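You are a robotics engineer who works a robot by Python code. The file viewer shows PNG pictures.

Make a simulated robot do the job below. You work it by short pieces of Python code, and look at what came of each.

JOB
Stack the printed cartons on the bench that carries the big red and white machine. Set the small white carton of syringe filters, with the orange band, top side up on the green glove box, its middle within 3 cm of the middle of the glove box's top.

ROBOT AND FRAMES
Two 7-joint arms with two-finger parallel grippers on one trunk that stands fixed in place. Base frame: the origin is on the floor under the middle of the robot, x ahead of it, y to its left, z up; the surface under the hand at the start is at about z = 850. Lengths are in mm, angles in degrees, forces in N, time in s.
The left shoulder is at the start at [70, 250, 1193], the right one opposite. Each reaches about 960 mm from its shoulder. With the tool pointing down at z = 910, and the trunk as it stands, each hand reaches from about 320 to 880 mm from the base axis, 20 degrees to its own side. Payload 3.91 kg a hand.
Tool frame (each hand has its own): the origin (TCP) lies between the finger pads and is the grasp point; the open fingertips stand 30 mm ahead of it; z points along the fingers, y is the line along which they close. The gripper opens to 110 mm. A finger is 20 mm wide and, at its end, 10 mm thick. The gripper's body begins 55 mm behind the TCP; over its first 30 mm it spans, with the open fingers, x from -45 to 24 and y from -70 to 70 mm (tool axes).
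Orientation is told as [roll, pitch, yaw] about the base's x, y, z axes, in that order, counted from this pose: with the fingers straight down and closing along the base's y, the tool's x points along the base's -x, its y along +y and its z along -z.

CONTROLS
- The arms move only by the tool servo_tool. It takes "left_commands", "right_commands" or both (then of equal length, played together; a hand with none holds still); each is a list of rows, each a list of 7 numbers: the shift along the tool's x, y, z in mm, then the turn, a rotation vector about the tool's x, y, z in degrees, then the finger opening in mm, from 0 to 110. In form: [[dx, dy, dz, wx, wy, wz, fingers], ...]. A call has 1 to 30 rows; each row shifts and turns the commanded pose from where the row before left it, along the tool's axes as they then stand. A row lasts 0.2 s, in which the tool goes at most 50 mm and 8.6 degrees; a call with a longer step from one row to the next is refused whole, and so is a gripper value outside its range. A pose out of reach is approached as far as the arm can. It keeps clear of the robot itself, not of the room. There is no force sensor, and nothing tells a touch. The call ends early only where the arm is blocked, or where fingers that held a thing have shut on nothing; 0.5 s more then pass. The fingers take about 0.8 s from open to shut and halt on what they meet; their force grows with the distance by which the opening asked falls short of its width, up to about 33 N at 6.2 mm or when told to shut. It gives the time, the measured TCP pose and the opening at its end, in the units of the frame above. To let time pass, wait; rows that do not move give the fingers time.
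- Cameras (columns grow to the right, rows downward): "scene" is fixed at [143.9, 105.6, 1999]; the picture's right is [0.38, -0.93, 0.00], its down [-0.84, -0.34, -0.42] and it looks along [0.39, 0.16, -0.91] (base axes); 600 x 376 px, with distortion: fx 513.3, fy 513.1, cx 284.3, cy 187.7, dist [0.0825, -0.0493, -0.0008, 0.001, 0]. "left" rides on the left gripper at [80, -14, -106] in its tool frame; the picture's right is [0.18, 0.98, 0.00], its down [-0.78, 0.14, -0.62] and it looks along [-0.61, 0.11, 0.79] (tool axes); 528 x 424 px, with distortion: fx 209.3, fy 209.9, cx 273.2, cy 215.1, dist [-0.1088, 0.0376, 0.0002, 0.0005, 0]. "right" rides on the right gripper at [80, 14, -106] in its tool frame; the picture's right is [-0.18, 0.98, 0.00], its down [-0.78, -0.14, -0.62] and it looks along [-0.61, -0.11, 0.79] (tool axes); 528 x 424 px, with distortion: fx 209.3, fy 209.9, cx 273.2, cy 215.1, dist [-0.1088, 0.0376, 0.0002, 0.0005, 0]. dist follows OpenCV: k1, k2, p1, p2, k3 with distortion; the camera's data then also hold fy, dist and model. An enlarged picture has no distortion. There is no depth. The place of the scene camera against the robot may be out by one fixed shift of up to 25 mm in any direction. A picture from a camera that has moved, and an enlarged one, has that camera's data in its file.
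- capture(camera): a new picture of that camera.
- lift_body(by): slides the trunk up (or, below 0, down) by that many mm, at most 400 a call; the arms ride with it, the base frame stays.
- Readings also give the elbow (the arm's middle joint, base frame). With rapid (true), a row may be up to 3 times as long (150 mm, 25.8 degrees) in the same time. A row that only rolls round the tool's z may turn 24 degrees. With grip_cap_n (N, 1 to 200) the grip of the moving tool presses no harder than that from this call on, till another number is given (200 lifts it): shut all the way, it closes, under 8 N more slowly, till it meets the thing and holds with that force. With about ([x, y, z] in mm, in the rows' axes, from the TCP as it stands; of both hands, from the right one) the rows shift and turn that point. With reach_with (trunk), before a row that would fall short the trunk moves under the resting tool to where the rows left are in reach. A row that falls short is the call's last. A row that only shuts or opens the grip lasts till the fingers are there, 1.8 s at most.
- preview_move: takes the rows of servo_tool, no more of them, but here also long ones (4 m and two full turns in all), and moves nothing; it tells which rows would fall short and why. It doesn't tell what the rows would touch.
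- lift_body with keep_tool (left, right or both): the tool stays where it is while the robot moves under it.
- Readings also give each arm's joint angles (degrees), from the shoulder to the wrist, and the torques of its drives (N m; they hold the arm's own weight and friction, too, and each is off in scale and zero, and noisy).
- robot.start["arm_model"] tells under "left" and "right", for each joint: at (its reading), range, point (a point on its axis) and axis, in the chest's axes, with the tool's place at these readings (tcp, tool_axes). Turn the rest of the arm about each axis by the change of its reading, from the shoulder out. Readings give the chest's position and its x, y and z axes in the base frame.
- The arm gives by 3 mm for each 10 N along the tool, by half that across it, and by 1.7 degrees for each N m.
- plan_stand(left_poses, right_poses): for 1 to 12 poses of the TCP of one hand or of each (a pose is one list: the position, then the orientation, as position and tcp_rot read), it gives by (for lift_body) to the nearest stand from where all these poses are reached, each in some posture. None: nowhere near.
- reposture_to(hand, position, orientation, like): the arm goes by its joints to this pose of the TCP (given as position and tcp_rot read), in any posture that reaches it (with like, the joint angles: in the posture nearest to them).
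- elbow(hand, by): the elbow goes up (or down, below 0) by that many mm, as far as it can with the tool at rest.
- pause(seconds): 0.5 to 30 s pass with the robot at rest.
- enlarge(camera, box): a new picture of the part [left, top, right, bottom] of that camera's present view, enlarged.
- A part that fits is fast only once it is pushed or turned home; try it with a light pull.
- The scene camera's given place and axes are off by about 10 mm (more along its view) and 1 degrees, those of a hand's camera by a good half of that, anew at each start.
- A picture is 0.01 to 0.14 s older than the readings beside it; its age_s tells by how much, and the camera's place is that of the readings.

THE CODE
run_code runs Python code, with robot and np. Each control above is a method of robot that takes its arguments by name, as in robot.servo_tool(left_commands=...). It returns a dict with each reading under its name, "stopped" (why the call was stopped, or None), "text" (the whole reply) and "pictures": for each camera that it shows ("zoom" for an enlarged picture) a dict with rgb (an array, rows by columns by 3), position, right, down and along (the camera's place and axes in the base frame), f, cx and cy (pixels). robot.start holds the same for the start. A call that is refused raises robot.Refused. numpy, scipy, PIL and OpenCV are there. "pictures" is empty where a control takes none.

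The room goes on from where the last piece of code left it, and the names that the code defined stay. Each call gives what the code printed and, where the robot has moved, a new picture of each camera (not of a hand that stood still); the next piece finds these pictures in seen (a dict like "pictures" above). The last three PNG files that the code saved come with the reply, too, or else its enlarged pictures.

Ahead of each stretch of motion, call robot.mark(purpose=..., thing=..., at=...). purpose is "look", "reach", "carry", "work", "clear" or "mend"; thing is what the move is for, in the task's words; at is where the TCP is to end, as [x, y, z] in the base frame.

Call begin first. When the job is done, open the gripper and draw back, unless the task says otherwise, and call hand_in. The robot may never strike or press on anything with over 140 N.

Request:
begin()

```text
The code runs in /workdir/runs/start0.
time: 0.0
left_position: [390.3, 418.0, 1117.0]
left_tcp_rot: [0.1, 0.0, 0.0]
left_gripper_width: 109.7
left_joint angles: [45.1, 79.5, -19.4, 127.9, 100.5, -115.0, 46.0]
left_joint torques: [10.19, 12.92, 7.72, -1.55, -0.07, -0.05, 0.08]
left_elbow: [139.3, 645.3, 1153.9]
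right_position: [572.2, 77.5, 1172.7]
right_tcp_rot: [-0.1, 0.1, 0.0]
right_gripper_width: 110.0
right_joint angles: [110.8, 6.1, -92.4, 79.1, -69.8, 93.6, -106.7]
right_joint torques: [25.35, 2.57, 10.7, -2.55, 0.53, -0.51, 0.04]
right_elbow: [441.3, -269.6, 1332.1]
trunk travel left (down, up): [-628.0, 312.0]
chest position: [3.4, 1.6, 1191.9]
chest axes: [[1.0, 0.0, -0.0034], [0.0, 1.0, -0.0019], [0.0034, 0.0019, 1.0]]
at 0 s; pictures: scene, right, left
```

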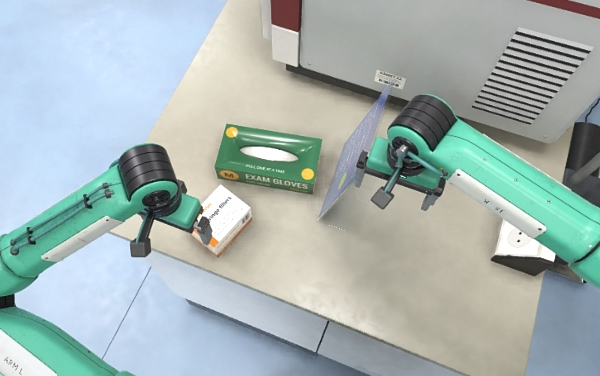

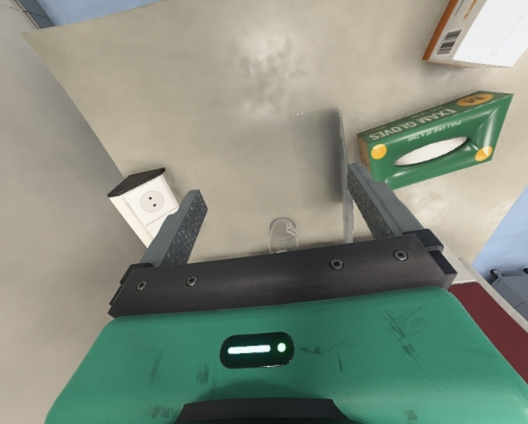

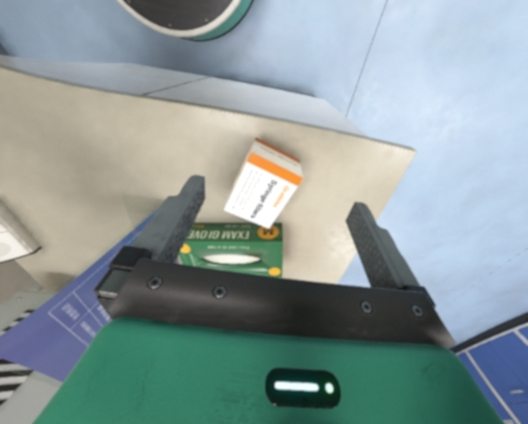

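```python
from PIL import Image
print(robot.start.keys())
for k,p in robot.start['pictures'].items():
    print(k,{a:b for a,b in p.items() if a!='rgb'})
z1=robot.enlarge(camera='scene',box=[170,110,350,270])['pictures']['zoom']
z2=robot.enlarge(camera='left',box=[170,125,330,285])['pictures']['zoom']
z3=robot.enlarge(camera='right',box=[328,0,528,200])['pictures']['zoom']
for z in (z1,z2,z3): print(z['rgb'].shape,{a:b for a,b in z.items() if a!='rgb'})
```

```text
dict_keys(['stopped', 'text', 'time', 'left_position', 'left_tcp_rot', 'left_gripper_width', 'left_joint angles', 'left_joint torques', 'left_elbow', 'right_position', 'right_tcp_rot', 'right_gripper_width', 'right_joint angles', 'right_joint torques', 'right_elbow', 'trunk travel left (down, up)', 'chest position', 'chest axes', 'pictures', 'arm_model'])
scene {'position': array([ 143.9,  105.6, 1999. ]), 'right': array([ 0.3765, -0.9264,  0.    ]), 'down': array([-0.8418, -0.3422, -0.4174]), 'along': array([ 0.3867,  0.1572, -0.9087]), 'f': 513.3, 'cx': 284.3, 'cy': 187.7, 'fy': 513.1, 'dist': array([ 0.0825, -0.0493, -0.0008,  0.001 ,  0.    ]), 'model': 'radial', 'age_s': 0.023}
right {'position': array([ 493.8,   92.4, 1278.5]), 'right': array([ 1.790e-01,  9.839e-01, -7.000e-04]), 'down': array([ 0.7756, -0.1407,  0.6154]), 'along': array([ 0.6053, -0.1108, -0.7883]), 'f': 209.3, 'cx': 273.2, 'cy': 215.1, 'fy': 209.9, 'dist': array([-0.1088,  0.0376,  0.0002,  0.0005,  0.    ]), 'model': 'radial', 'age_s': 0.048}
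left {'position': array([ 311.3,  405.1, 1224.1]), 'right': array([-1.779e-01,  9.840e-01, -4.000e-04]), 'down': array([0.7762, 0.1406, 0.6147]), 'along': array([ 0.6049,  0.1089, -0.7887]), 'f': 209.3, 'cx': 273.2, 'cy': 215.1, 'fy': 209.9, 'dist': array([-0.1088,  0.0376,  0.0002,  0.0005,  0.    ]), 'model': 'radial', 'age_s': 0.049}
(377, 600, 3) {'position': array([ 143.9,  105.6, 1999. ]), 'right': array([ 0.3765, -0.9264,  0.    ]), 'down': array([-0.8418, -0.3422, -0.4174]), 'along': array([ 0.3867,  0.1572, -0.9087]), 'f': 1210.3, 'cx': 356.9, 'cy': 182.8, 'age_s': 0.023}
(425, 528, 3) {'position': array([ 311.3,  405.1, 1224.1]), 'right': array([-1.779e-01,  9.840e-01, -4.000e-04]), 'down': array([0.7762, 0.1406, 0.6147]), 'along': array([ 0.6049,  0.1089, -0.7887]), 'f': 535.2, 'cx': 327.2, 'cy': 240.0, 'age_s': 0.049}
(425, 528, 3) {'position': array([ 493.8,   92.4, 1278.5]), 'right': array([ 1.790e-01,  9.839e-01, -7.000e-04]), 'down': array([ 0.7756, -0.1407,  0.6154]), 'along': array([ 0.6053, -0.1108, -0.7883]), 'f': 408.8, 'cx': -48.3, 'cy': 454.6, 'age_s': 0.048}
at 0 s; pictures: 002_zoom.png, 003_zoom.png, 004_zoom.png
```

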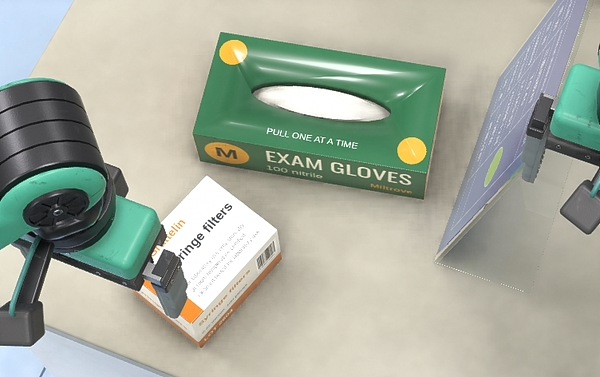

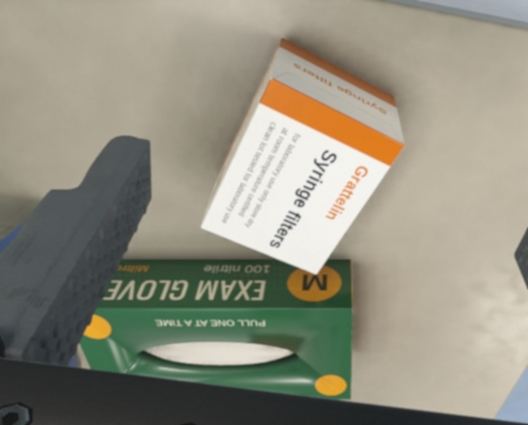

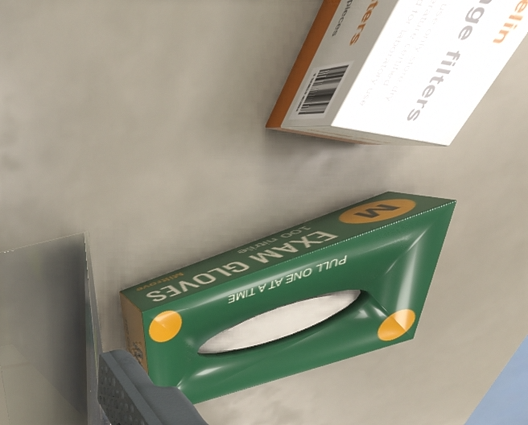

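```python
import cv2
def ray(p,uv):
    u,v=uv
    if 'dist' in p:
        K=np.array([[p['f'],0,p['cx']],[0,p['fy'],p['cy']],[0,0,1]])
        x,y=cv2.undistortPoints(np.array([[[u,v]]],float),K,np.array(p['dist']))[0,0]
    else:
        x=(u-p['cx'])/p['f'];y=(v-p['cy'])/p['f']
    d=p['along']+x*p['right']+y*p['down']
    return np.array(p['position'],float),d/np.linalg.norm(d)
def atz(p,uv,z):
    o,d=ray(p,uv);return o+d*(z-o[2])/d[2]
def tri(*obs):
    A=np.zeros((3,3));b=np.zeros(3);rs=[ray(p,uv) for p,uv in obs]
    for o,d in rs:
        M=np.eye(3)-np.outer(d,d);A+=M;b+=M@o
    X=np.linalg.solve(A,b)
    return X.round(1),[round(float(np.linalg.norm(np.cross(X-o,d))),1) for o,d in rs]
def proj(p,X):
    q=np.array(X,float)-p['position'];c=np.array([q@p['right'],q@p['down'],q@p['along']])
    if 'dist' in p:
        K=np.array([[p['f'],0,p['cx']],[0,p['fy'],p['cy']],[0,0,1]])
        return cv2.projectPoints(c[None],np.zeros(3),np.zeros(3),K,np.array(p['dist']))[0][0,0]
    return np.array([p['cx']+p['f']*c[0]/c[2],p['cy']+p['f']*c[1]/c[2]])
print('carton top far-left',tri((z1,(207,177)),(z2,(317,274)),(z3,(449,146))))
print('carton top far-right',tri((z1,(277,231)),(z2,(201,227)),(z3,(329,136))))
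print('carton top near-right',tri((z1,(196,322)),(z2,(271,79))))
print('carton bot near-right',tri((z1,(201,348)),(z2,(282,39))))
print('carton bot far-right',tri((z1,(281,259)),(z3,(266,127))))
print('glove top near-left',tri((z1,(193,134)),(z2,(352,308)),(z3,(457,200))))
print('glove bot near-left',tri((z1,(200,161)),(z2,(351,260)),(z3,(389,192))))
print('glove top near-right',tri((z1,(429,173)),(z3,(143,311))))
print('glove bot near-right',tri((z1,(424,199)),(z3,(120,284))))
print('glove top far-left',tri((z1,(220,32)),(z3,(414,339))))
z4=robot.enlarge(camera='scene',box=[290,60,450,250])['pictures']['zoom']
z5=robot.enlarge(camera='scene',box=[175,175,275,265])['pictures']['zoom']
z6=robot.enlarge(camera='scene',box=[210,115,330,205])['pictures']['zoom']
```

```text
carton top far-left (array([561.2, 435.9, 923.8]), [9.8, 12.9, 4.5])
carton top far-right (array([539. , 351.3, 917.9]), [12.2, 11.2, 2.3])
carton top near-right (array([429.7, 388.1, 901.1]), [11.4, 11.4])
carton bot near-right (array([428.4, 390.6, 821.5]), [12.6, 12.6])
carton bot far-right (array([531.6, 347.8, 841.6]), [4.3, 4.3])
glove top near-left (array([601.4, 471.1, 913.9]), [8.1, 12.1, 5.4])
glove bot near-left (array([602.6, 472.2, 850.9]), [9.4, 13.5, 5.4])
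glove top near-right (array([635.6, 229.3, 932.5]), [1.6, 1.6])
glove bot near-right (array([633. , 230.5, 869.9]), [0.3, 0.3])
glove top far-left (array([718.9, 494.2, 906.3]), [2.0, 2.0])
at 0 s; pictures: 005_zoom.png, 006_zoom.png, 007_zoom.png
```

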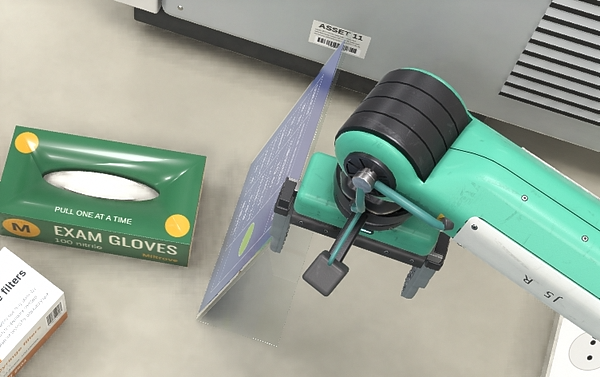

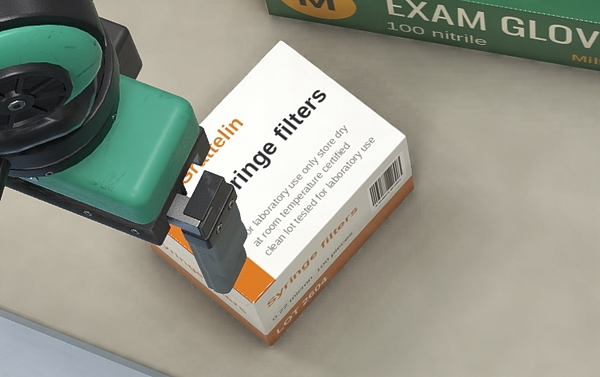

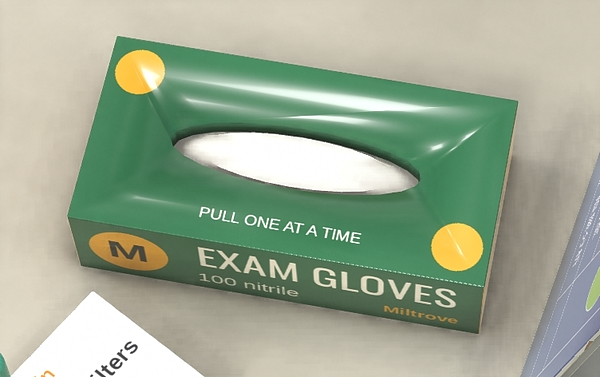

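```python
from scipy.optimize import least_squares
from scipy.spatial.transform import Rotation as Ro
def corner(b,zt,s):
    cx,cy,yaw,L,W,H=b;a=np.radians(yaw)
    return np.array([cx,cy,zt])+s[0]*L/2*np.array([np.cos(a),np.sin(a),0])+s[1]*W/2*np.array([-np.sin(a),np.cos(a),0])+[0,0,H*s[2]]
obs=[('s',z5,0,(1,1,1),(279,41)),('s',z5,0,(1,-1,1),(406,137)),('s',z5,0,(-1,-1,1),(254,303)),('s',z5,0,(-1,-1,0),(269,346)),('s',z5,0,(1,-1,0),(414,189)),('s',z5,0,(-1,1,0),(150,250)),
('l',z2,0,(-1,-1,1),(271,79)),('l',z2,0,(-1,1,1),(403,145)),('l',z2,0,(1,1,1),(317,274)),('l',z2,0,(1,-1,1),(201,227)),('l',z2,0,(-1,-1,0),(282,39)),('l',z2,0,(-1,1,0),(395,97)),
('r',z3,0,(1,1,1),(449,146)),('r',z3,0,(1,-1,1),(329,136)),('r',z3,0,(1,-1,0),(266,127)),
('s',z6,1,(1,1,1),(118,36)),('s',z6,1,(1,-1,1),(518,101)),('s',z6,1,(-1,-1,1),(486,286)),('s',z6,1,(-1,1,1),(68,216)),('s',z6,1,(-1,1,0),(81,265)),('s',z6,1,(-1,-1,0),(478,334)),
('l',z2,1,(-1,1,1),(352,308)),('l',z2,1,(-1,1,0),(351,260)),
('r',z3,1,(-1,1,1),(457,200)),('r',z3,1,(-1,1,0),(389,192)),('r',z3,1,(-1,-1,1),(143,311)),('r',z3,1,(-1,-1,0),(120,284)),('r',z3,1,(1,1,1),(414,339))]
def adj(p,c):
    q=dict(p);B=np.array([p['right'],p['down'],p['along']]).T
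    q['position']=p['position']+B@c[:3]
    B2=B@Ro.from_rotvec(np.radians(c[3:])).as_matrix()
    q['right'],q['down'],q['along']=B2.T
    return q
def unpack(x): return [x[0:6],x[6:12]],x[12],{'s':x[13:19],'l':x[19:25],'r':x[25:31]}
def res(x):
    bs,zt,cs=unpack(x);r=[]
    for c,p,b,s,uv in obs: r+=list((proj(adj(p,cs[c]),corner(bs[b],zt,s))-uv)/1.5)
    r+=list(cs['s']/[15,15,18,1,1,1])+list(cs['l']/[4,4,5,.5,.5,.5])+list(cs['r']/[4,4,5,.5,.5,.5])+[(zt-850)/8]
    return np.array(r)
x0=np.r_[500,410,-18,115,88,75,670,360,8,120,240,63,850,np.zeros(18)]
sol=least_squares(res,x0);np.set_printoptions(suppress=True,precision=1)
print(unpack(sol.x));print(sol.fun);print(np.sqrt(np.diag(np.linalg.inv(sol.jac.T@sol.jac))))
z7=robot.enlarge(camera='scene',box=[110,140,250,270])['pictures']['zoom']
print(robot.start['arm_model']['left'])
```

```text
([array([500.8, 413.9, -17. , 121.4,  91.1,  74.7]), array([695.6, 370. ,  11. , 121. , 237.9,  64.8])], np.float64(842.648121203774), {'s': array([-0.9, -5.9, 21.8,  0.5, -0. ,  0.3]), 'l': array([-1.4, -3.5,  0.9,  0.4, -0.5, -0.5]), 'r': array([ 1.7,  4.1, -5.4, -1. , -0.3,  0. ])})
[ 0.3 -0.8 -0.1 -0.8 -0.1  0.6  1.3  0.8  0.  -1.3  0.1 -0.5  0.1 -0.1
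  0.7 -0.3  0.2 -0.4  0.6  0.5 -0.4 -0.  -0.8  0.2 -0.7  1.2  0.4 -4.3
  0.3  1.  -0.2 -0.3  0.4  0.2 -1.3  0.7 -0.6 -0.3 -0.1  0.9  0.3  0.9
 -0.1  0.8 -0.6 -0.8  0.2  1.   0.1 -0.7  0.2  0.3  0.7  3.6 -1.  -0.5
 -0.1 -0.4  1.2  0.5 -0.   0.3 -0.4 -0.9  0.2  0.8 -1.  -0.9  0.4  1.
 -1.1 -2.1 -0.7  0.1 -0.9]
[ 3.9  3.9  0.4  1.5  1.2  1.5  5.2  4.   0.4  1.7  2.9  1.3  5.6  7.3
  7.7 10.2  0.4  0.3  0.4  3.5  3.2  3.7  0.4  0.4  0.4  3.4  3.4  3.8
  0.3  0.3  0.3]
{'at': [45.07, 79.5, -19.41, 127.93, 100.47, -115.02, 45.98], 'range': [[-66.0, 170.0], [-23.0, 147.0], [-147.0, 147.0], [2.0, 144.0], [-164.0, 164.0], [-115.0, 115.0], [-172.0, 172.0]], 'point': [[66.0, 172.1, 0.9], [66.0, 247.7, 1.0], [81.5, 365.8, -14.1], [135.6, 639.9, -40.7], [223.0, 577.4, 13.0], [380.8, 413.1, 119.8], [381.1, 413.3, 64.8]], 'axis': [[0.0, -1.0, -0.0019], [0.7038, -0.0013, 0.7103], [-0.1294, -0.9835, 0.1264], [0.4248, -0.1701, -0.8892], [-0.6272, 0.6529, -0.4246], [-0.7191, -0.6949, -0.0063], [-0.0057, -0.0031, 1.0]], 'slides': [False, False, False, False, False, False, False], 'tcp': [381.8, 413.7, -70.2], 'tool_axes': [[-1.0, 0.0001, -0.0057], [0.0001, 1.0, 0.0031], [0.0057, 0.0031, -1.0]]}
at 0 s; pictures: 008_zoom.png
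```

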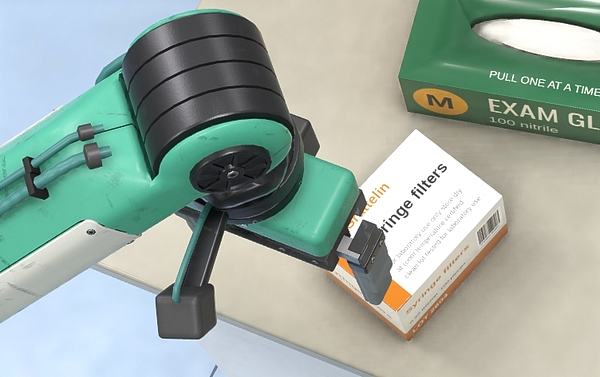

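```python
R0=np.diag([-1.,1,-1])
def Rm(rpy): return Ro.from_euler('xyz',rpy,degrees=True).as_matrix()@R0
def rows_from(p0,r0,poses,grip):
    p=np.array(p0,float);R=Rm(r0);rows=[]
    for P,r in poses:
        R2=Rm(r);P=np.array(P,float)
        rows.append([float(v) for v in np.r_[R.T@(P-p),np.degrees(Ro.from_matrix(R.T@R2).as_rotvec()),grip]])
        p,R=P,R2
    return rows
def line(p0,r0,p1,r1,n):
    p0,r0,p1,r1=[np.array(a,float) for a in (p0,r0,p1,r1)]
    ss=[(1-np.cos(np.pi*i/n))/2 for i in range(1,n+1)]
    return [(p0+(p1-p0)*s,r0+(r1-r0)*s) for s in ss]
st=robot.start
P,Rr=st['left_position'],st['left_tcp_rot']
way=line(P,Rr,[501,414,1000],[0,0,-17],8)
print(robot.preview_move(left_commands=rows_from(P,Rr,way+[([501,414,890],[0,0,-17]),([501,414,990],[0,0,-17]),([696,370,990],[0,0,11]),([696,370,955],[0,0,11]),([696,370,1080],[0,0,11])],110))['text'])
```

```text
every row is in reach
at 0 s; pictures: scene
```

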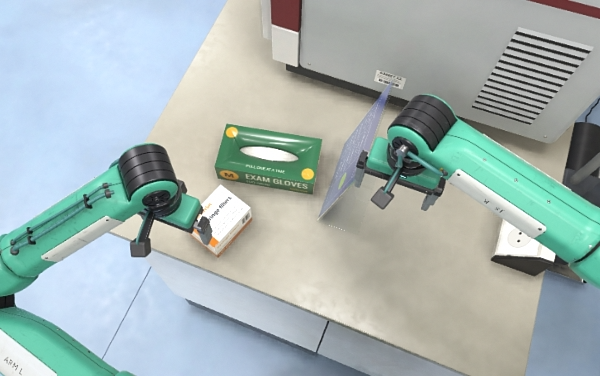

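```python
robot.mark(purpose='reach',thing='small white carton of syringe filters',at=[501,414,985])
way=line(P,Rr,[501,414,985],[0,0,-17],8)
r1=robot.servo_tool(left_commands=rows_from(P,Rr,way,110));print(r1['text'])
a1=robot.enlarge(camera='left',box=[160,110,400,300])['pictures']['zoom']
a2=robot.enlarge(camera='scene',box=[150,110,340,270])['pictures']['zoom']
print({a:b for a,b in a1.items() if a!='rgb'})
```

```text
time: 2.8
left_position: [499.5, 411.6, 988.0]
left_tcp_rot: [0.0, 0.1, -16.9]
left_gripper_width: 109.7
left_joint angles: [45.5, 67.2, -38.0, 113.9, 78.9, -105.0, 20.8]
left_joint torques: [15.23, 12.16, 8.91, 2.0, -0.12, -0.14, 0.13]
left_elbow: [199.6, 613.9, 1089.8]
right_position: [572.1, 77.7, 1172.5]
right_tcp_rot: [-0.1, 0.1, 0.0]
right_gripper_width: 110.0
right_joint angles: [110.8, 6.0, -92.4, 79.1, -69.7, 93.7, -106.7]
right_joint torques: [24.63, 1.56, 9.97, -1.96, 0.49, -0.45, -0.03]
right_elbow: [441.3, -269.6, 1332.1]
left joints allow a turn about the tool's z of: [190.0, -150.0]
trunk travel left (down, up): [-628.0, 312.0]
chest position: [3.8, 1.5, 1191.9]
chest axes: [[1.0, 0.0, -0.0037], [0.0, 1.0, -0.0018], [0.0037, 0.0018, 1.0]]
{'position': array([ 420.2,  422.9, 1092.6]), 'right': array([ 0.1,  1. , -0. ]), 'down': array([ 0.8, -0.1,  0.6]), 'along': array([ 0.6, -0.1, -0.8]), 'f': 435.0, 'cx': 248.6, 'cy': 235.3, 'age_s': 0.049}
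at 3 s; pictures: scene, left, 012_zoom.png, 013_zoom.png
```

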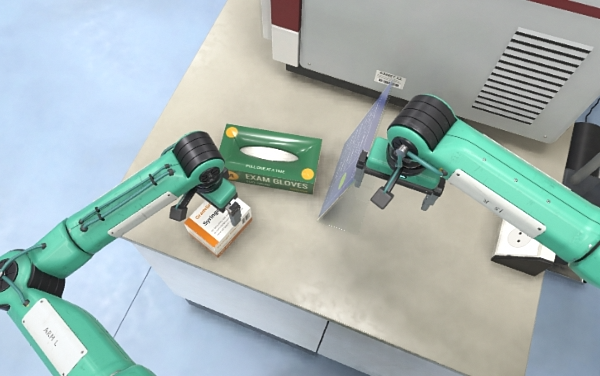

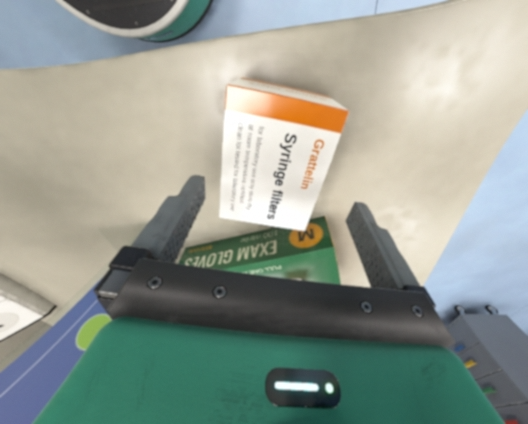

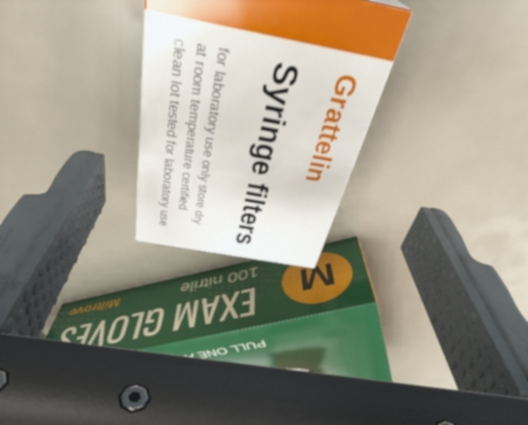

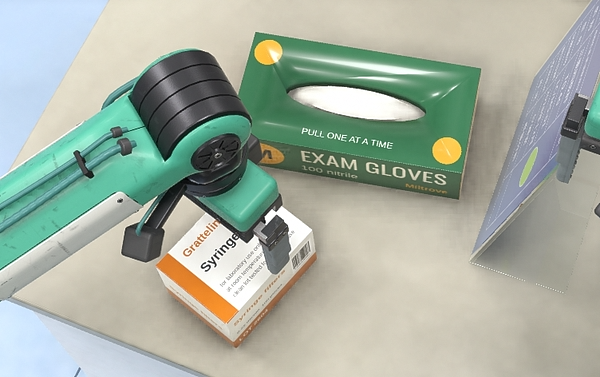

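```python
a3=robot.enlarge(camera='left',box=[180,65,390,245])['pictures']['zoom']
bs,zt,cs=unpack(sol.x)
for s in [(1,1,1),(1,-1,1),(-1,-1,1),(-1,1,1),(-1,-1,0),(-1,1,0)]: print(s,proj(adj(a3,cs['l']),corner(bs[0],zt,s)))
T=np.array(r1['left_position']);R=Rm(r1['left_tcp_rot'])
for y in (-55,55):
    for x in (-10,10): print(x,y,proj(adj(a3,cs['l']),T+R@[x,y,30]),proj(a3,T+R@[x,y,30]))
```

```text
(1, 1, 1) [311.3 388. ]
(1, -1, 1) [124.9 359.9]
(-1, -1, 1) [140.3  61.8]
(-1, 1, 1) [413.  120.7]
(-1, -1, 0) [169.8  44.2]
(-1, 1, 0) [366.   87.7]
-10 -55 [ 70.4 310.5] [ 62.1 298.1]
10 -55 [ 68.3 256.1] [ 59. 243.]
-10 55 [383.7 359.9] [374.5 345.6]
10 55 [406.1 313.2] [396.  298.4]
at 3 s; pictures: 015_zoom.png
```

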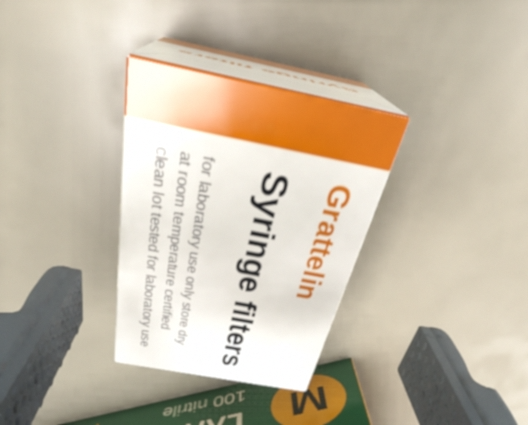

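```python
obs2=[o for i,o in enumerate(obs) if i not in (13,26)]+[('l',a3,0,(1,1,1),(307,391)),('l',a3,0,(1,-1,1),(114,361)),('l',a3,0,(-1,-1,1),(128,55)),('l',a3,0,(-1,1,1),(409,117)),('l',a3,0,(-1,-1,0),(163,37)),('l',a3,0,(-1,1,0),(365,84)),
('l',a1,1,(-1,1,0),(357,237)),('l',a1,1,(-1,1,1),(376,301)),
('s',a2,0,(-1,1,1),(156,266))]
tips=[(a1,1,-1,(104,154)),(a1,-1,-1,(105,195)),(a1,1,1,(421,207)),(a1,-1,1,(401,247))]
def res2(x):
    bs,zt,cs=unpack(x);r=[]
    for c,p,b,s,uv in obs2: r+=list((proj(adj(p,cs[c]),corner(bs[b],zt,s))-uv)/1.5)
    for p,sx,sy,uv in tips: r+=list((proj(adj(p,cs['l']),T+R@[sx*x[31],sy*x[32],x[33]])-uv)/2)
    r+=list(cs['s']/[15,15,18,1,1,1])+list(cs['l']/[4,4,5,.5,.5,.5])+list(cs['r']/[4,4,5,.5,.5,.5])+[(zt-850)/8,(x[31]-10)/2,(x[32]-55)/1,(x[33]-30)/1]
    return np.array(r)
sol2=least_squares(res2,np.r_[sol.x,10,55,30]);print(unpack(sol2.x),sol2.x[31:]);print(sol2.fun);print(np.sqrt(np.diag(np.linalg.inv(sol2.jac.T@sol2.jac))))
bs,zt,cs=unpack(sol2.x)
for s in [(1,1,1),(1,-1,1),(-1,-1,1),(-1,1,1)]: print(s,R.T@(corner(bs[0],zt,s)-T))
```

```text
([array([492.7, 407.4, -17.3, 117.9,  88.7,  73.3]), array([684. , 365.1,  11.3, 118.7, 232.3,  61.2])], np.float64(851.7532813690474), {'s': array([-6.1,  0.4, 38.1,  0.4,  0.2,  0.2]), 'l': array([-4.8, -6. ,  0.4,  0.6, -0.8, -0.6]), 'r': array([ 1.1,  2.3, -1.6,  0. , -0. ,  0. ])}) [ 8.8 55.5 29.8]
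[ 0.8 -0.4 -0.1 -0.  -0.3  0.3  0.8  0.6 -0.3 -0.4  0.2 -1.1 -0.1 -0.7
  0.7 -0.1 -0.3 -0.3 -0.  -0.1 -0.1 -0.6 -0.5  0.2  0.5 -0.5  0.2  0.1
 -0.3 -0.   0.1 -0.1 -0.9  0.7 -0.1  0.5 -0.2  0.5  0.6 -0.3 -0.   0.1
 -0.2 -0.3 -0.5  0.3  0.1 -0.1  0.   0.7 -0.4 -0.2 -0.5 -0.   0.8 -0.1
 -0.  -0.7  0.7 -0.1  0.   1.2 -1.1  0.3  0.2  0.1  0.4  1.  -0.7 -0.4
 -0.1 -0.2 -0.1  1.2 -0.3  0.   0.1 -1.1 -0.4  0.   2.1  0.4  0.2  0.2
 -1.2 -1.5  0.1  1.1 -1.6 -1.3  0.3  0.6 -0.3  0.  -0.   0.1  0.2 -0.6
  0.5 -0.2]
[1.3 0.5 0.3 0.9 0.7 1.1 2.3 1.1 0.3 1.2 1.7 1.  2.8 6.6 7.  7.  0.3 0.3
 0.3 0.6 0.8 2.2 0.1 0.2 0.2 2.7 2.8 3.3 0.3 0.3 0.3 0.4 0.8 1. ]
(1, 1, 1) [-54.   37.9  62.8]
(1, -1, 1) [-53.4 -50.8  62.8]
(-1, -1, 1) [ 64.5 -49.9  63. ]
(-1, 1, 1) [63.8 38.8 63. ]
at 3 s; pictures: none, as the robot has not moved
```

```python
G=np.array([492.7,407.4,897.]);Gr=[0,0,-17.3]
robot.mark(purpose='reach',thing='small white carton of syringe filters',at=list(G))
P,Rr=np.array(r1['left_position']),r1['left_tcp_rot']
way=line(P,Rr,G,Gr,7)
for (p,r),f in zip(way,[.3,.75,1,1,1,1,1]): p[:2]=P[:2]+f*(G[:2]-P[:2])
r2=robot.servo_tool(left_commands=rows_from(P,Rr,way,110));print(r2['text'])
```

```text
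time: 4.5
left_position: [490.7, 409.3, 896.5]
left_tcp_rot: [0.0, 0.1, -17.5]
left_gripper_width: 109.7
left_joint angles: [36.3, 67.1, -41.6, 113.1, 71.8, -94.4, 19.5]
left_joint torques: [13.97, 14.1, 9.4, 2.71, -0.11, 0.02, 0.04]
left_elbow: [181.1, 611.0, 1065.3]
right_position: [572.1, 77.8, 1172.5]
right_tcp_rot: [-0.1, 0.1, 0.0]
right_gripper_width: 110.0
right_joint angles: [110.8, 6.0, -92.4, 79.1, -69.7, 93.7, -106.7]
right_joint torques: [25.47, 2.6, 10.49, -2.53, 0.5, -0.48, -0.02]
right_elbow: [441.3, -269.6, 1332.1]
left joints allow a turn about the tool's z of: [190.0, -160.0]
trunk travel left (down, up): [-628.0, 312.0]
chest position: [3.8, 1.5, 1191.9]
chest axes: [[1.0, 0.0, -0.0037], [0.0, 1.0, -0.0019], [0.0037, 0.0019, 1.0]]
at 5 s; pictures: scene, left
```

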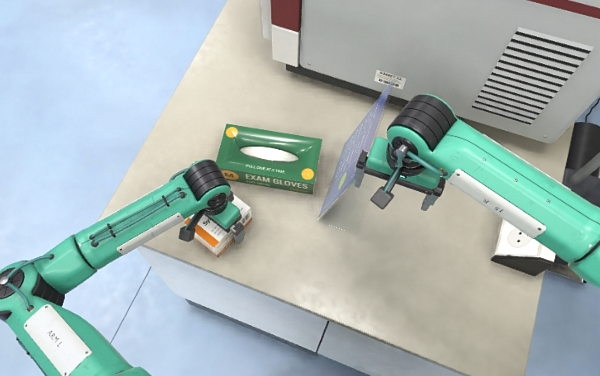

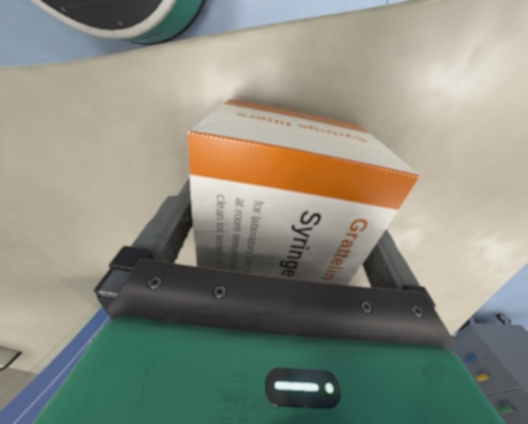

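```python
r3=robot.servo_tool(left_commands=[[0,0,0,0,0,0,0]],grip_cap_n=15);print(r3['text'])
```

```text
time: 6.2
left_position: [490.5, 409.1, 896.5]
left_tcp_rot: [-0.1, -0.2, -17.5]
left_gripper_width: 89.8
left_joint angles: [36.2, 67.2, -41.5, 113.1, 71.9, -94.2, 19.4]
left_joint torques: [14.15, 14.5, 8.87, 2.56, -0.05, -0.26, 0.04]
left_elbow: [178.8, 613.5, 1069.7]
right_position: [572.0, 77.6, 1172.6]
right_tcp_rot: [-0.1, 0.1, 0.0]
right_gripper_width: 110.0
right_joint angles: [110.8, 6.0, -92.4, 79.1, -69.7, 93.7, -106.7]
right_joint torques: [24.8, 2.57, 10.09, -2.32, 0.5, -0.55, -0.05]
right_elbow: [441.3, -269.6, 1332.1]
left joints allow a turn about the tool's z of: [190.0, -160.0]
trunk travel left (down, up): [-628.0, 312.0]
chest position: [3.7, 1.3, 1191.9]
chest axes: [[1.0, 0.0, -0.0036], [0.0, 1.0, -0.0017], [0.0036, 0.0017, 1.0]]
at 6 s; pictures: scene, left
```

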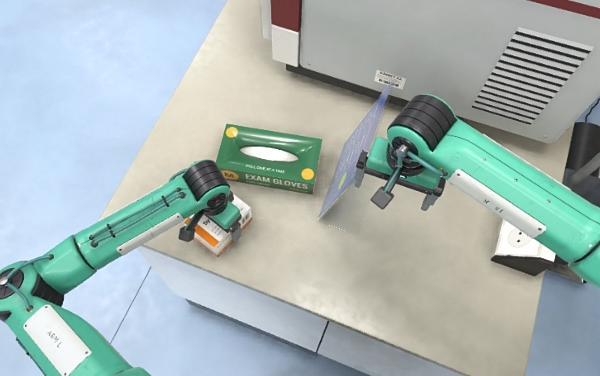

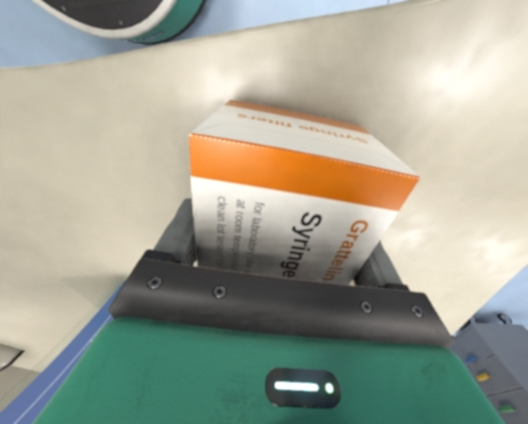

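```python
sc=adj(seen['scene'],cs['s'])
print('machine foot',atz(sc,(287,70),852),atz(sc,(378,98),852),'sign foot',atz(sc,(319,221),852))
P,Rr=np.array(r3['left_position']),np.array(r3['left_tcp_rot'])
H=np.array([683.5,365,980.]);Hr=np.array([0,0,11.3])
fs=[0,0,.02,.08,.2,.37,.56,.74,.88,.97,1]
zs=[903,925,955,980,996,1003,1004,1000,993,985,980]
way=[(np.r_[P[:2]+f*(H[:2]-P[:2]),z],Rr+f*(Hr-Rr)) for f,z in zip(fs,zs)]
assert atz(sc,(287,70),852)[0]>850
robot.mark(purpose='carry',thing='small white carton of syringe filters',at=[683.5,365,958])
r4=robot.servo_tool(left_commands=rows_from(P,Rr,way,0));print(r4['text'])
b1=robot.enlarge(camera='scene',box=[200,100,340,210])['pictures']['zoom']
b2=robot.enlarge(camera='right',box=[338,60,528,230])['pictures']['zoom']
```

```text
machine foot [964.9 431.8 852. ] [969.2 179.7 852. ] sign foot [591.2 202.8 852. ]
time: 8.7
left_position: [685.6, 364.3, 978.6]
left_tcp_rot: [0.1, 0.5, 11.5]
left_gripper_width: 89.8
left_joint angles: [69.9, 44.4, -59.5, 78.4, 72.5, -102.7, 39.7]
left_joint torques: [25.19, 5.63, 9.66, 3.16, -0.13, 0.06, 0.11]
left_elbow: [353.5, 515.7, 1099.4]
right_position: [572.2, 77.8, 1172.5]
right_tcp_rot: [-0.1, 0.1, 0.0]
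right_gripper_width: 110.0
right_joint angles: [110.9, 6.0, -92.4, 79.2, -69.7, 93.7, -106.5]
right_joint torques: [24.45, 1.95, 10.05, -2.33, 0.55, -0.48, -0.08]
right_elbow: [443.6, -270.6, 1332.2]
left joints allow a turn about the tool's z of: [210.0, -140.0]
trunk travel left (down, up): [-628.0, 312.0]
chest position: [5.6, 1.2, 1191.6]
chest axes: [[1.0, 0.0, -0.0048], [0.0, 1.0, -0.0015], [0.0048, 0.0015, 1.0]]
at 9 s; pictures: scene, left, 021_zoom.png, 022_zoom.png
```

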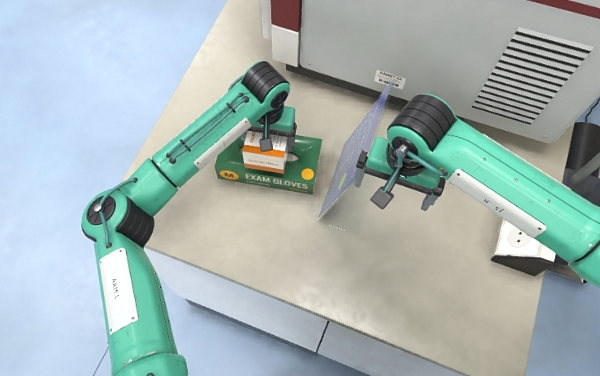

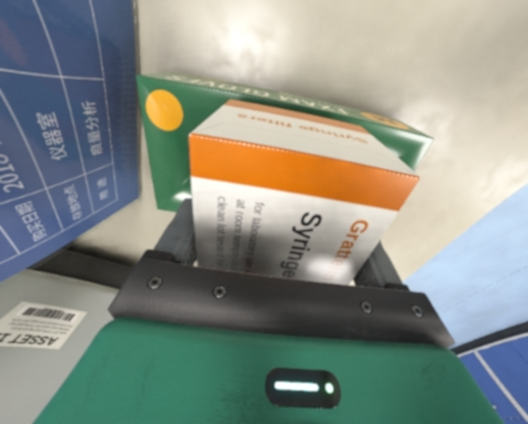

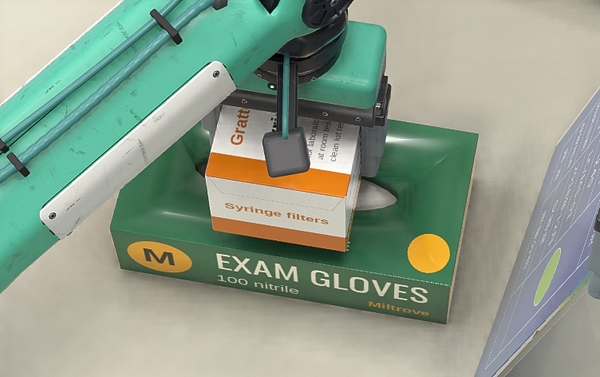

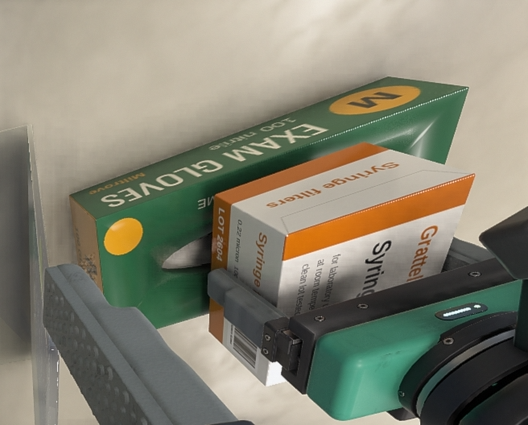

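```python
B1,B2,L=adj(b1,cs['s']),adj(b2,cs['r']),adj(seen['left'],cs['l'])
def fitbox(ob,dims,x0):
    f=lambda x:np.concatenate([proj(p,corner([x[0],x[1],x[2],*dims],x[3],s))-uv for p,s,uv in ob])
    s=least_squares(f,x0);return s.x,s.fun
print(fitbox([(B1,(-1,1,1),(205,175)),(B1,(-1,-1,1),(347,197)),(B1,(-1,1,0),(212,230)),(B1,(-1,-1,0),(346,251)),
(B2,(-1,1,1),(474,174)),(B2,(-1,-1,1),(286,234)),(B2,(-1,-1,0),(215,194)),(B2,(-1,1,0),(364,142)),(B2,(1,-1,1),(266,386)),
(L,(-1,-1,1),(190,134)),(L,(-1,1,1),(418,177)),(L,(-1,-1,0),(230,100))],bs[0][3:],[685,365,11,930]))
print(fitbox([(B1,(-1,1,1),(110,229)),(B1,(-1,-1,1),(452,285)),(B1,(-1,1,0),(122,269)),(B1,(-1,-1,0),(446,324)),(B1,(1,-1,1),(478,133)),
(B2,(-1,1,1),(469,87)),(B2,(-1,-1,1),(95,218)),(B2,(-1,-1,0),(69,195)),(B2,(-1,1,0),(388,77)),
(L,(-1,-1,1),(136,74)),(L,(-1,1,1),(434,139))],bs[1][3:],[685,365,11,850]))
```

```text
(array([687.1, 365. ,  11.6, 934. ]), array([ 1.8, -1.6,  0.2, -1.1,  2.7, -2.2,  1.1, -1.6, -0.5,  0.9, -0.2,
        1.9, -0.5,  3.1, -0.9,  2.8,  0.7,  0.5,  3.6, -4.2,  3.3, -3.4,
        1.3, -0.5]))
(array([684.2, 364.7,  11.3, 851.9]), array([ 0.5, -0.5, -0.1,  1. , -1. , -0.4,  1.1,  0. ,  1.2,  0.5, -1. ,
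        0.8,  1.5,  2. ,  1.3,  0.7,  0.4,  0.5,  1.6, -1. ,  1.1, -3.1]))
at 9 s; pictures: none, as the robot has not moved
```

```python
P,Rr=np.array(r4['left_position']),np.array(r4['left_tcp_rot'])
D=P+[-2.5,0,-22]
robot.mark(purpose='carry',thing='small white carton of syringe filters',at=list(D))
r5=robot.servo_tool(left_commands=rows_from(P,Rr,line(P,Rr,D,[0,0,11.3],5),0));print(r5['text'])
c1=robot.enlarge(camera='scene',box=[200,100,340,210])['pictures']['zoom']
c2=robot.enlarge(camera='right',box=[338,60,528,230])['pictures']['zoom']
```

```text
time: 10.1
left_position: [682.8, 364.4, 958.6]
left_tcp_rot: [0.0, -0.1, 11.3]
left_gripper_width: 89.8
left_joint angles: [67.8, 44.8, -59.6, 79.1, 71.5, -100.4, 39.8]
left_joint torques: [22.19, 5.12, 8.5, 3.34, -0.16, 0.51, 0.14]
left_elbow: [350.9, 520.6, 1090.1]
right_position: [571.8, 77.5, 1172.7]
right_tcp_rot: [-0.1, 0.1, 0.0]
right_gripper_width: 110.0
right_joint angles: [110.9, 6.0, -92.4, 79.2, -69.7, 93.7, -106.6]
right_joint torques: [24.49, 2.04, 9.94, -2.39, 0.37, -0.47, -0.12]
right_elbow: [443.6, -270.6, 1332.2]
left joints allow a turn about the tool's z of: [210.0, -140.0]
trunk travel left (down, up): [-628.0, 312.0]
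chest position: [4.7, 1.4, 1191.6]
chest axes: [[1.0, 0.0, -0.0041], [0.0, 1.0, -0.0013], [0.0041, 0.0013, 1.0]]
at 10 s; pictures: scene, left, 025_zoom.png, 026_zoom.png
```

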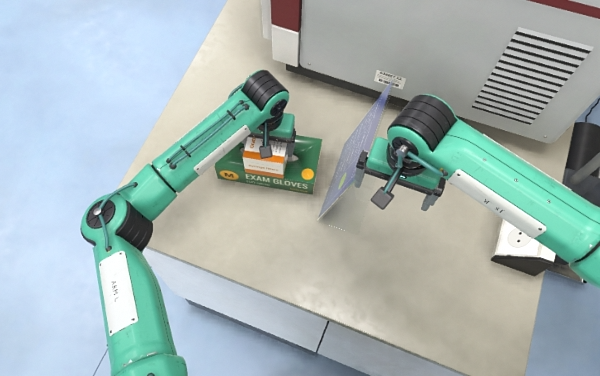

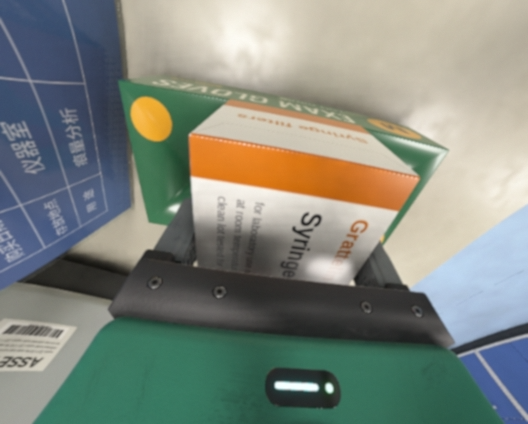

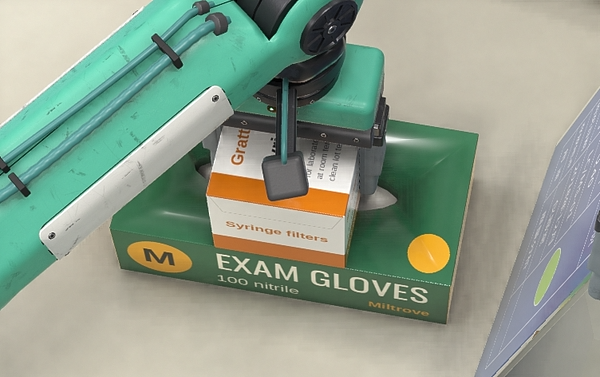

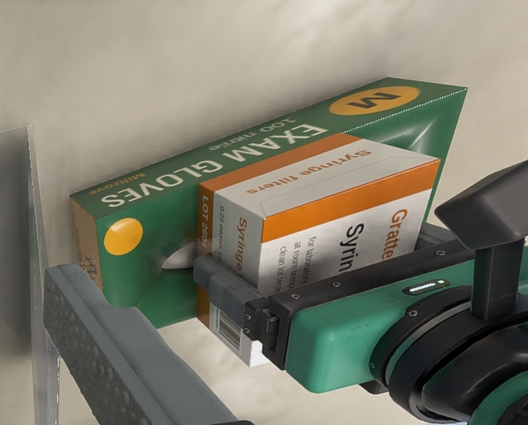

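```python
P,Rr=np.array(r5['left_position']),np.array(r5['left_tcp_rot'])
offs=[[0,0,8],[0,0,30],[0,0,62],[-5,1,95],[-20,5,123],[-40,10,141],[-52,13,148]]
way=[(P+o,Rr) for o in offs]
robot.mark(purpose='clear',thing='small white carton of syringe filters',at=list(way[-1][0]))
r6=robot.servo_tool(left_commands=[[0,0,0,0,0,0,110]]+rows_from(P,Rr,way,110));print(r6['text'])
d1=robot.enlarge(camera='scene',box=[200,100,340,210])['pictures']['zoom']
d2=robot.enlarge(camera='right',box=[338,60,528,230])['pictures']['zoom']
```

```text
time: 12.4
left_position: [628.0, 376.1, 1105.2]
left_tcp_rot: [0.0, -0.6, 11.3]
left_gripper_width: 109.9
left_joint angles: [88.6, 53.9, -72.1, 89.4, 88.2, -106.2, 46.4]
left_joint torques: [21.26, 0.87, 10.02, -0.29, -0.05, -0.09, 0.02]
left_elbow: [320.4, 562.9, 1192.1]
right_position: [572.4, 77.6, 1172.5]
right_tcp_rot: [-0.1, 0.1, 0.0]
right_gripper_width: 110.0
right_joint angles: [110.9, 6.0, -92.4, 79.1, -69.7, 93.7, -106.7]
right_joint torques: [24.87, 1.71, 9.32, -1.98, 0.4, -0.52, 0.01]
right_elbow: [443.4, -268.1, 1334.9]
left joints allow a turn about the tool's z of: [210.0, -120.0]
trunk travel left (down, up): [-628.0, 312.0]
chest position: [5.0, 1.9, 1191.3]
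chest axes: [[1.0, -0.0001, -0.0043], [0.0001, 1.0, -0.0016], [0.0043, 0.0016, 1.0]]
at 12 s; pictures: scene, left, 029_zoom.png, 030_zoom.png
```

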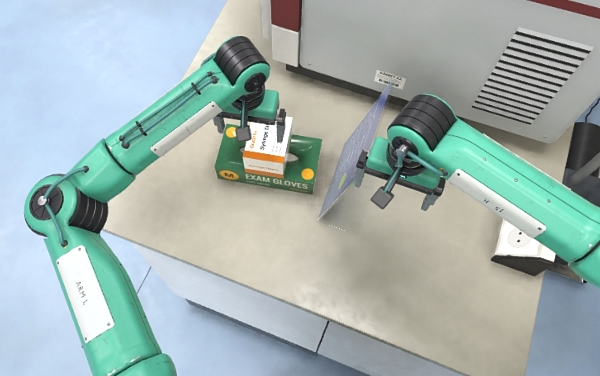

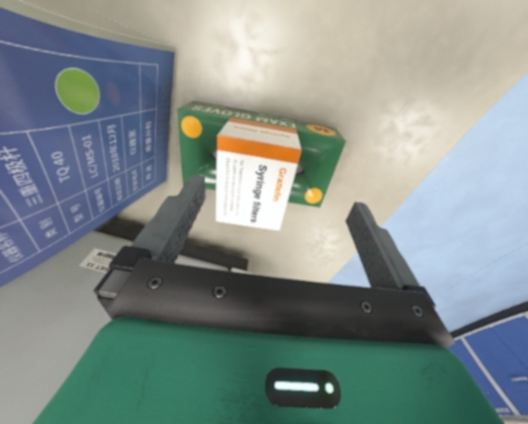

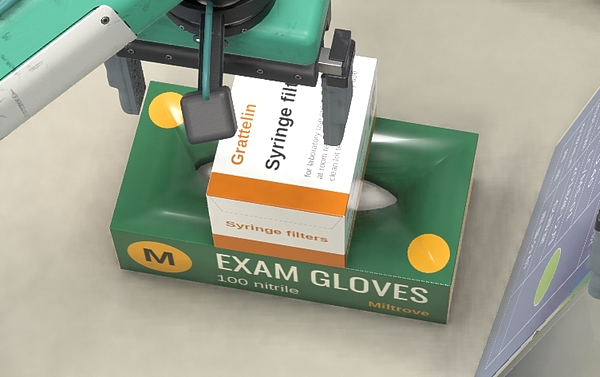

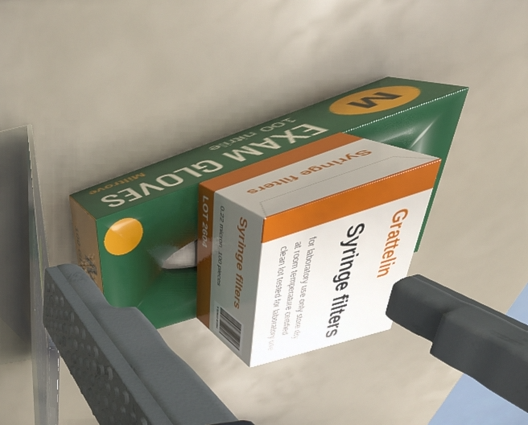

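```python
D1,D2=adj(d1,cs['s']),adj(d2,cs['r'])
c,e=fitbox([(D1,(-1,1,1),(206,194)),(D1,(-1,-1,1),(345,217)),(D1,(-1,1,0),(214,247)),(D1,(-1,-1,0),(344,267)),(D1,(1,-1,1),(377,58)),
(D2,(-1,1,1),(441,159)),(D2,(-1,-1,1),(264,217)),(D2,(-1,-1,0),(199,182)),(D2,(-1,1,0),(338,132)),(D2,(1,-1,1),(251,366))],bs[0][3:],[685,365,11,913])
print(c,e,'offset',c[:2]-bs[1][:2],'glove top',zt+bs[1][5])
```

```text
[683.8 365.5  11.7 912.4] [ 0.5  0.3 -0.3 -0.7  0.3 -0.3  0.7  0.8 -0.5  1.7 -1.1 -0.7  0.3  0.6
  0.6  1.6  2.4  0.5 -0.5 -0.8] offset [-0.2  0.4] glove top 912.97964871664
at 12 s; pictures: none, as the robot has not moved
```

Request:
hand_in()

```text
Handed in.
```

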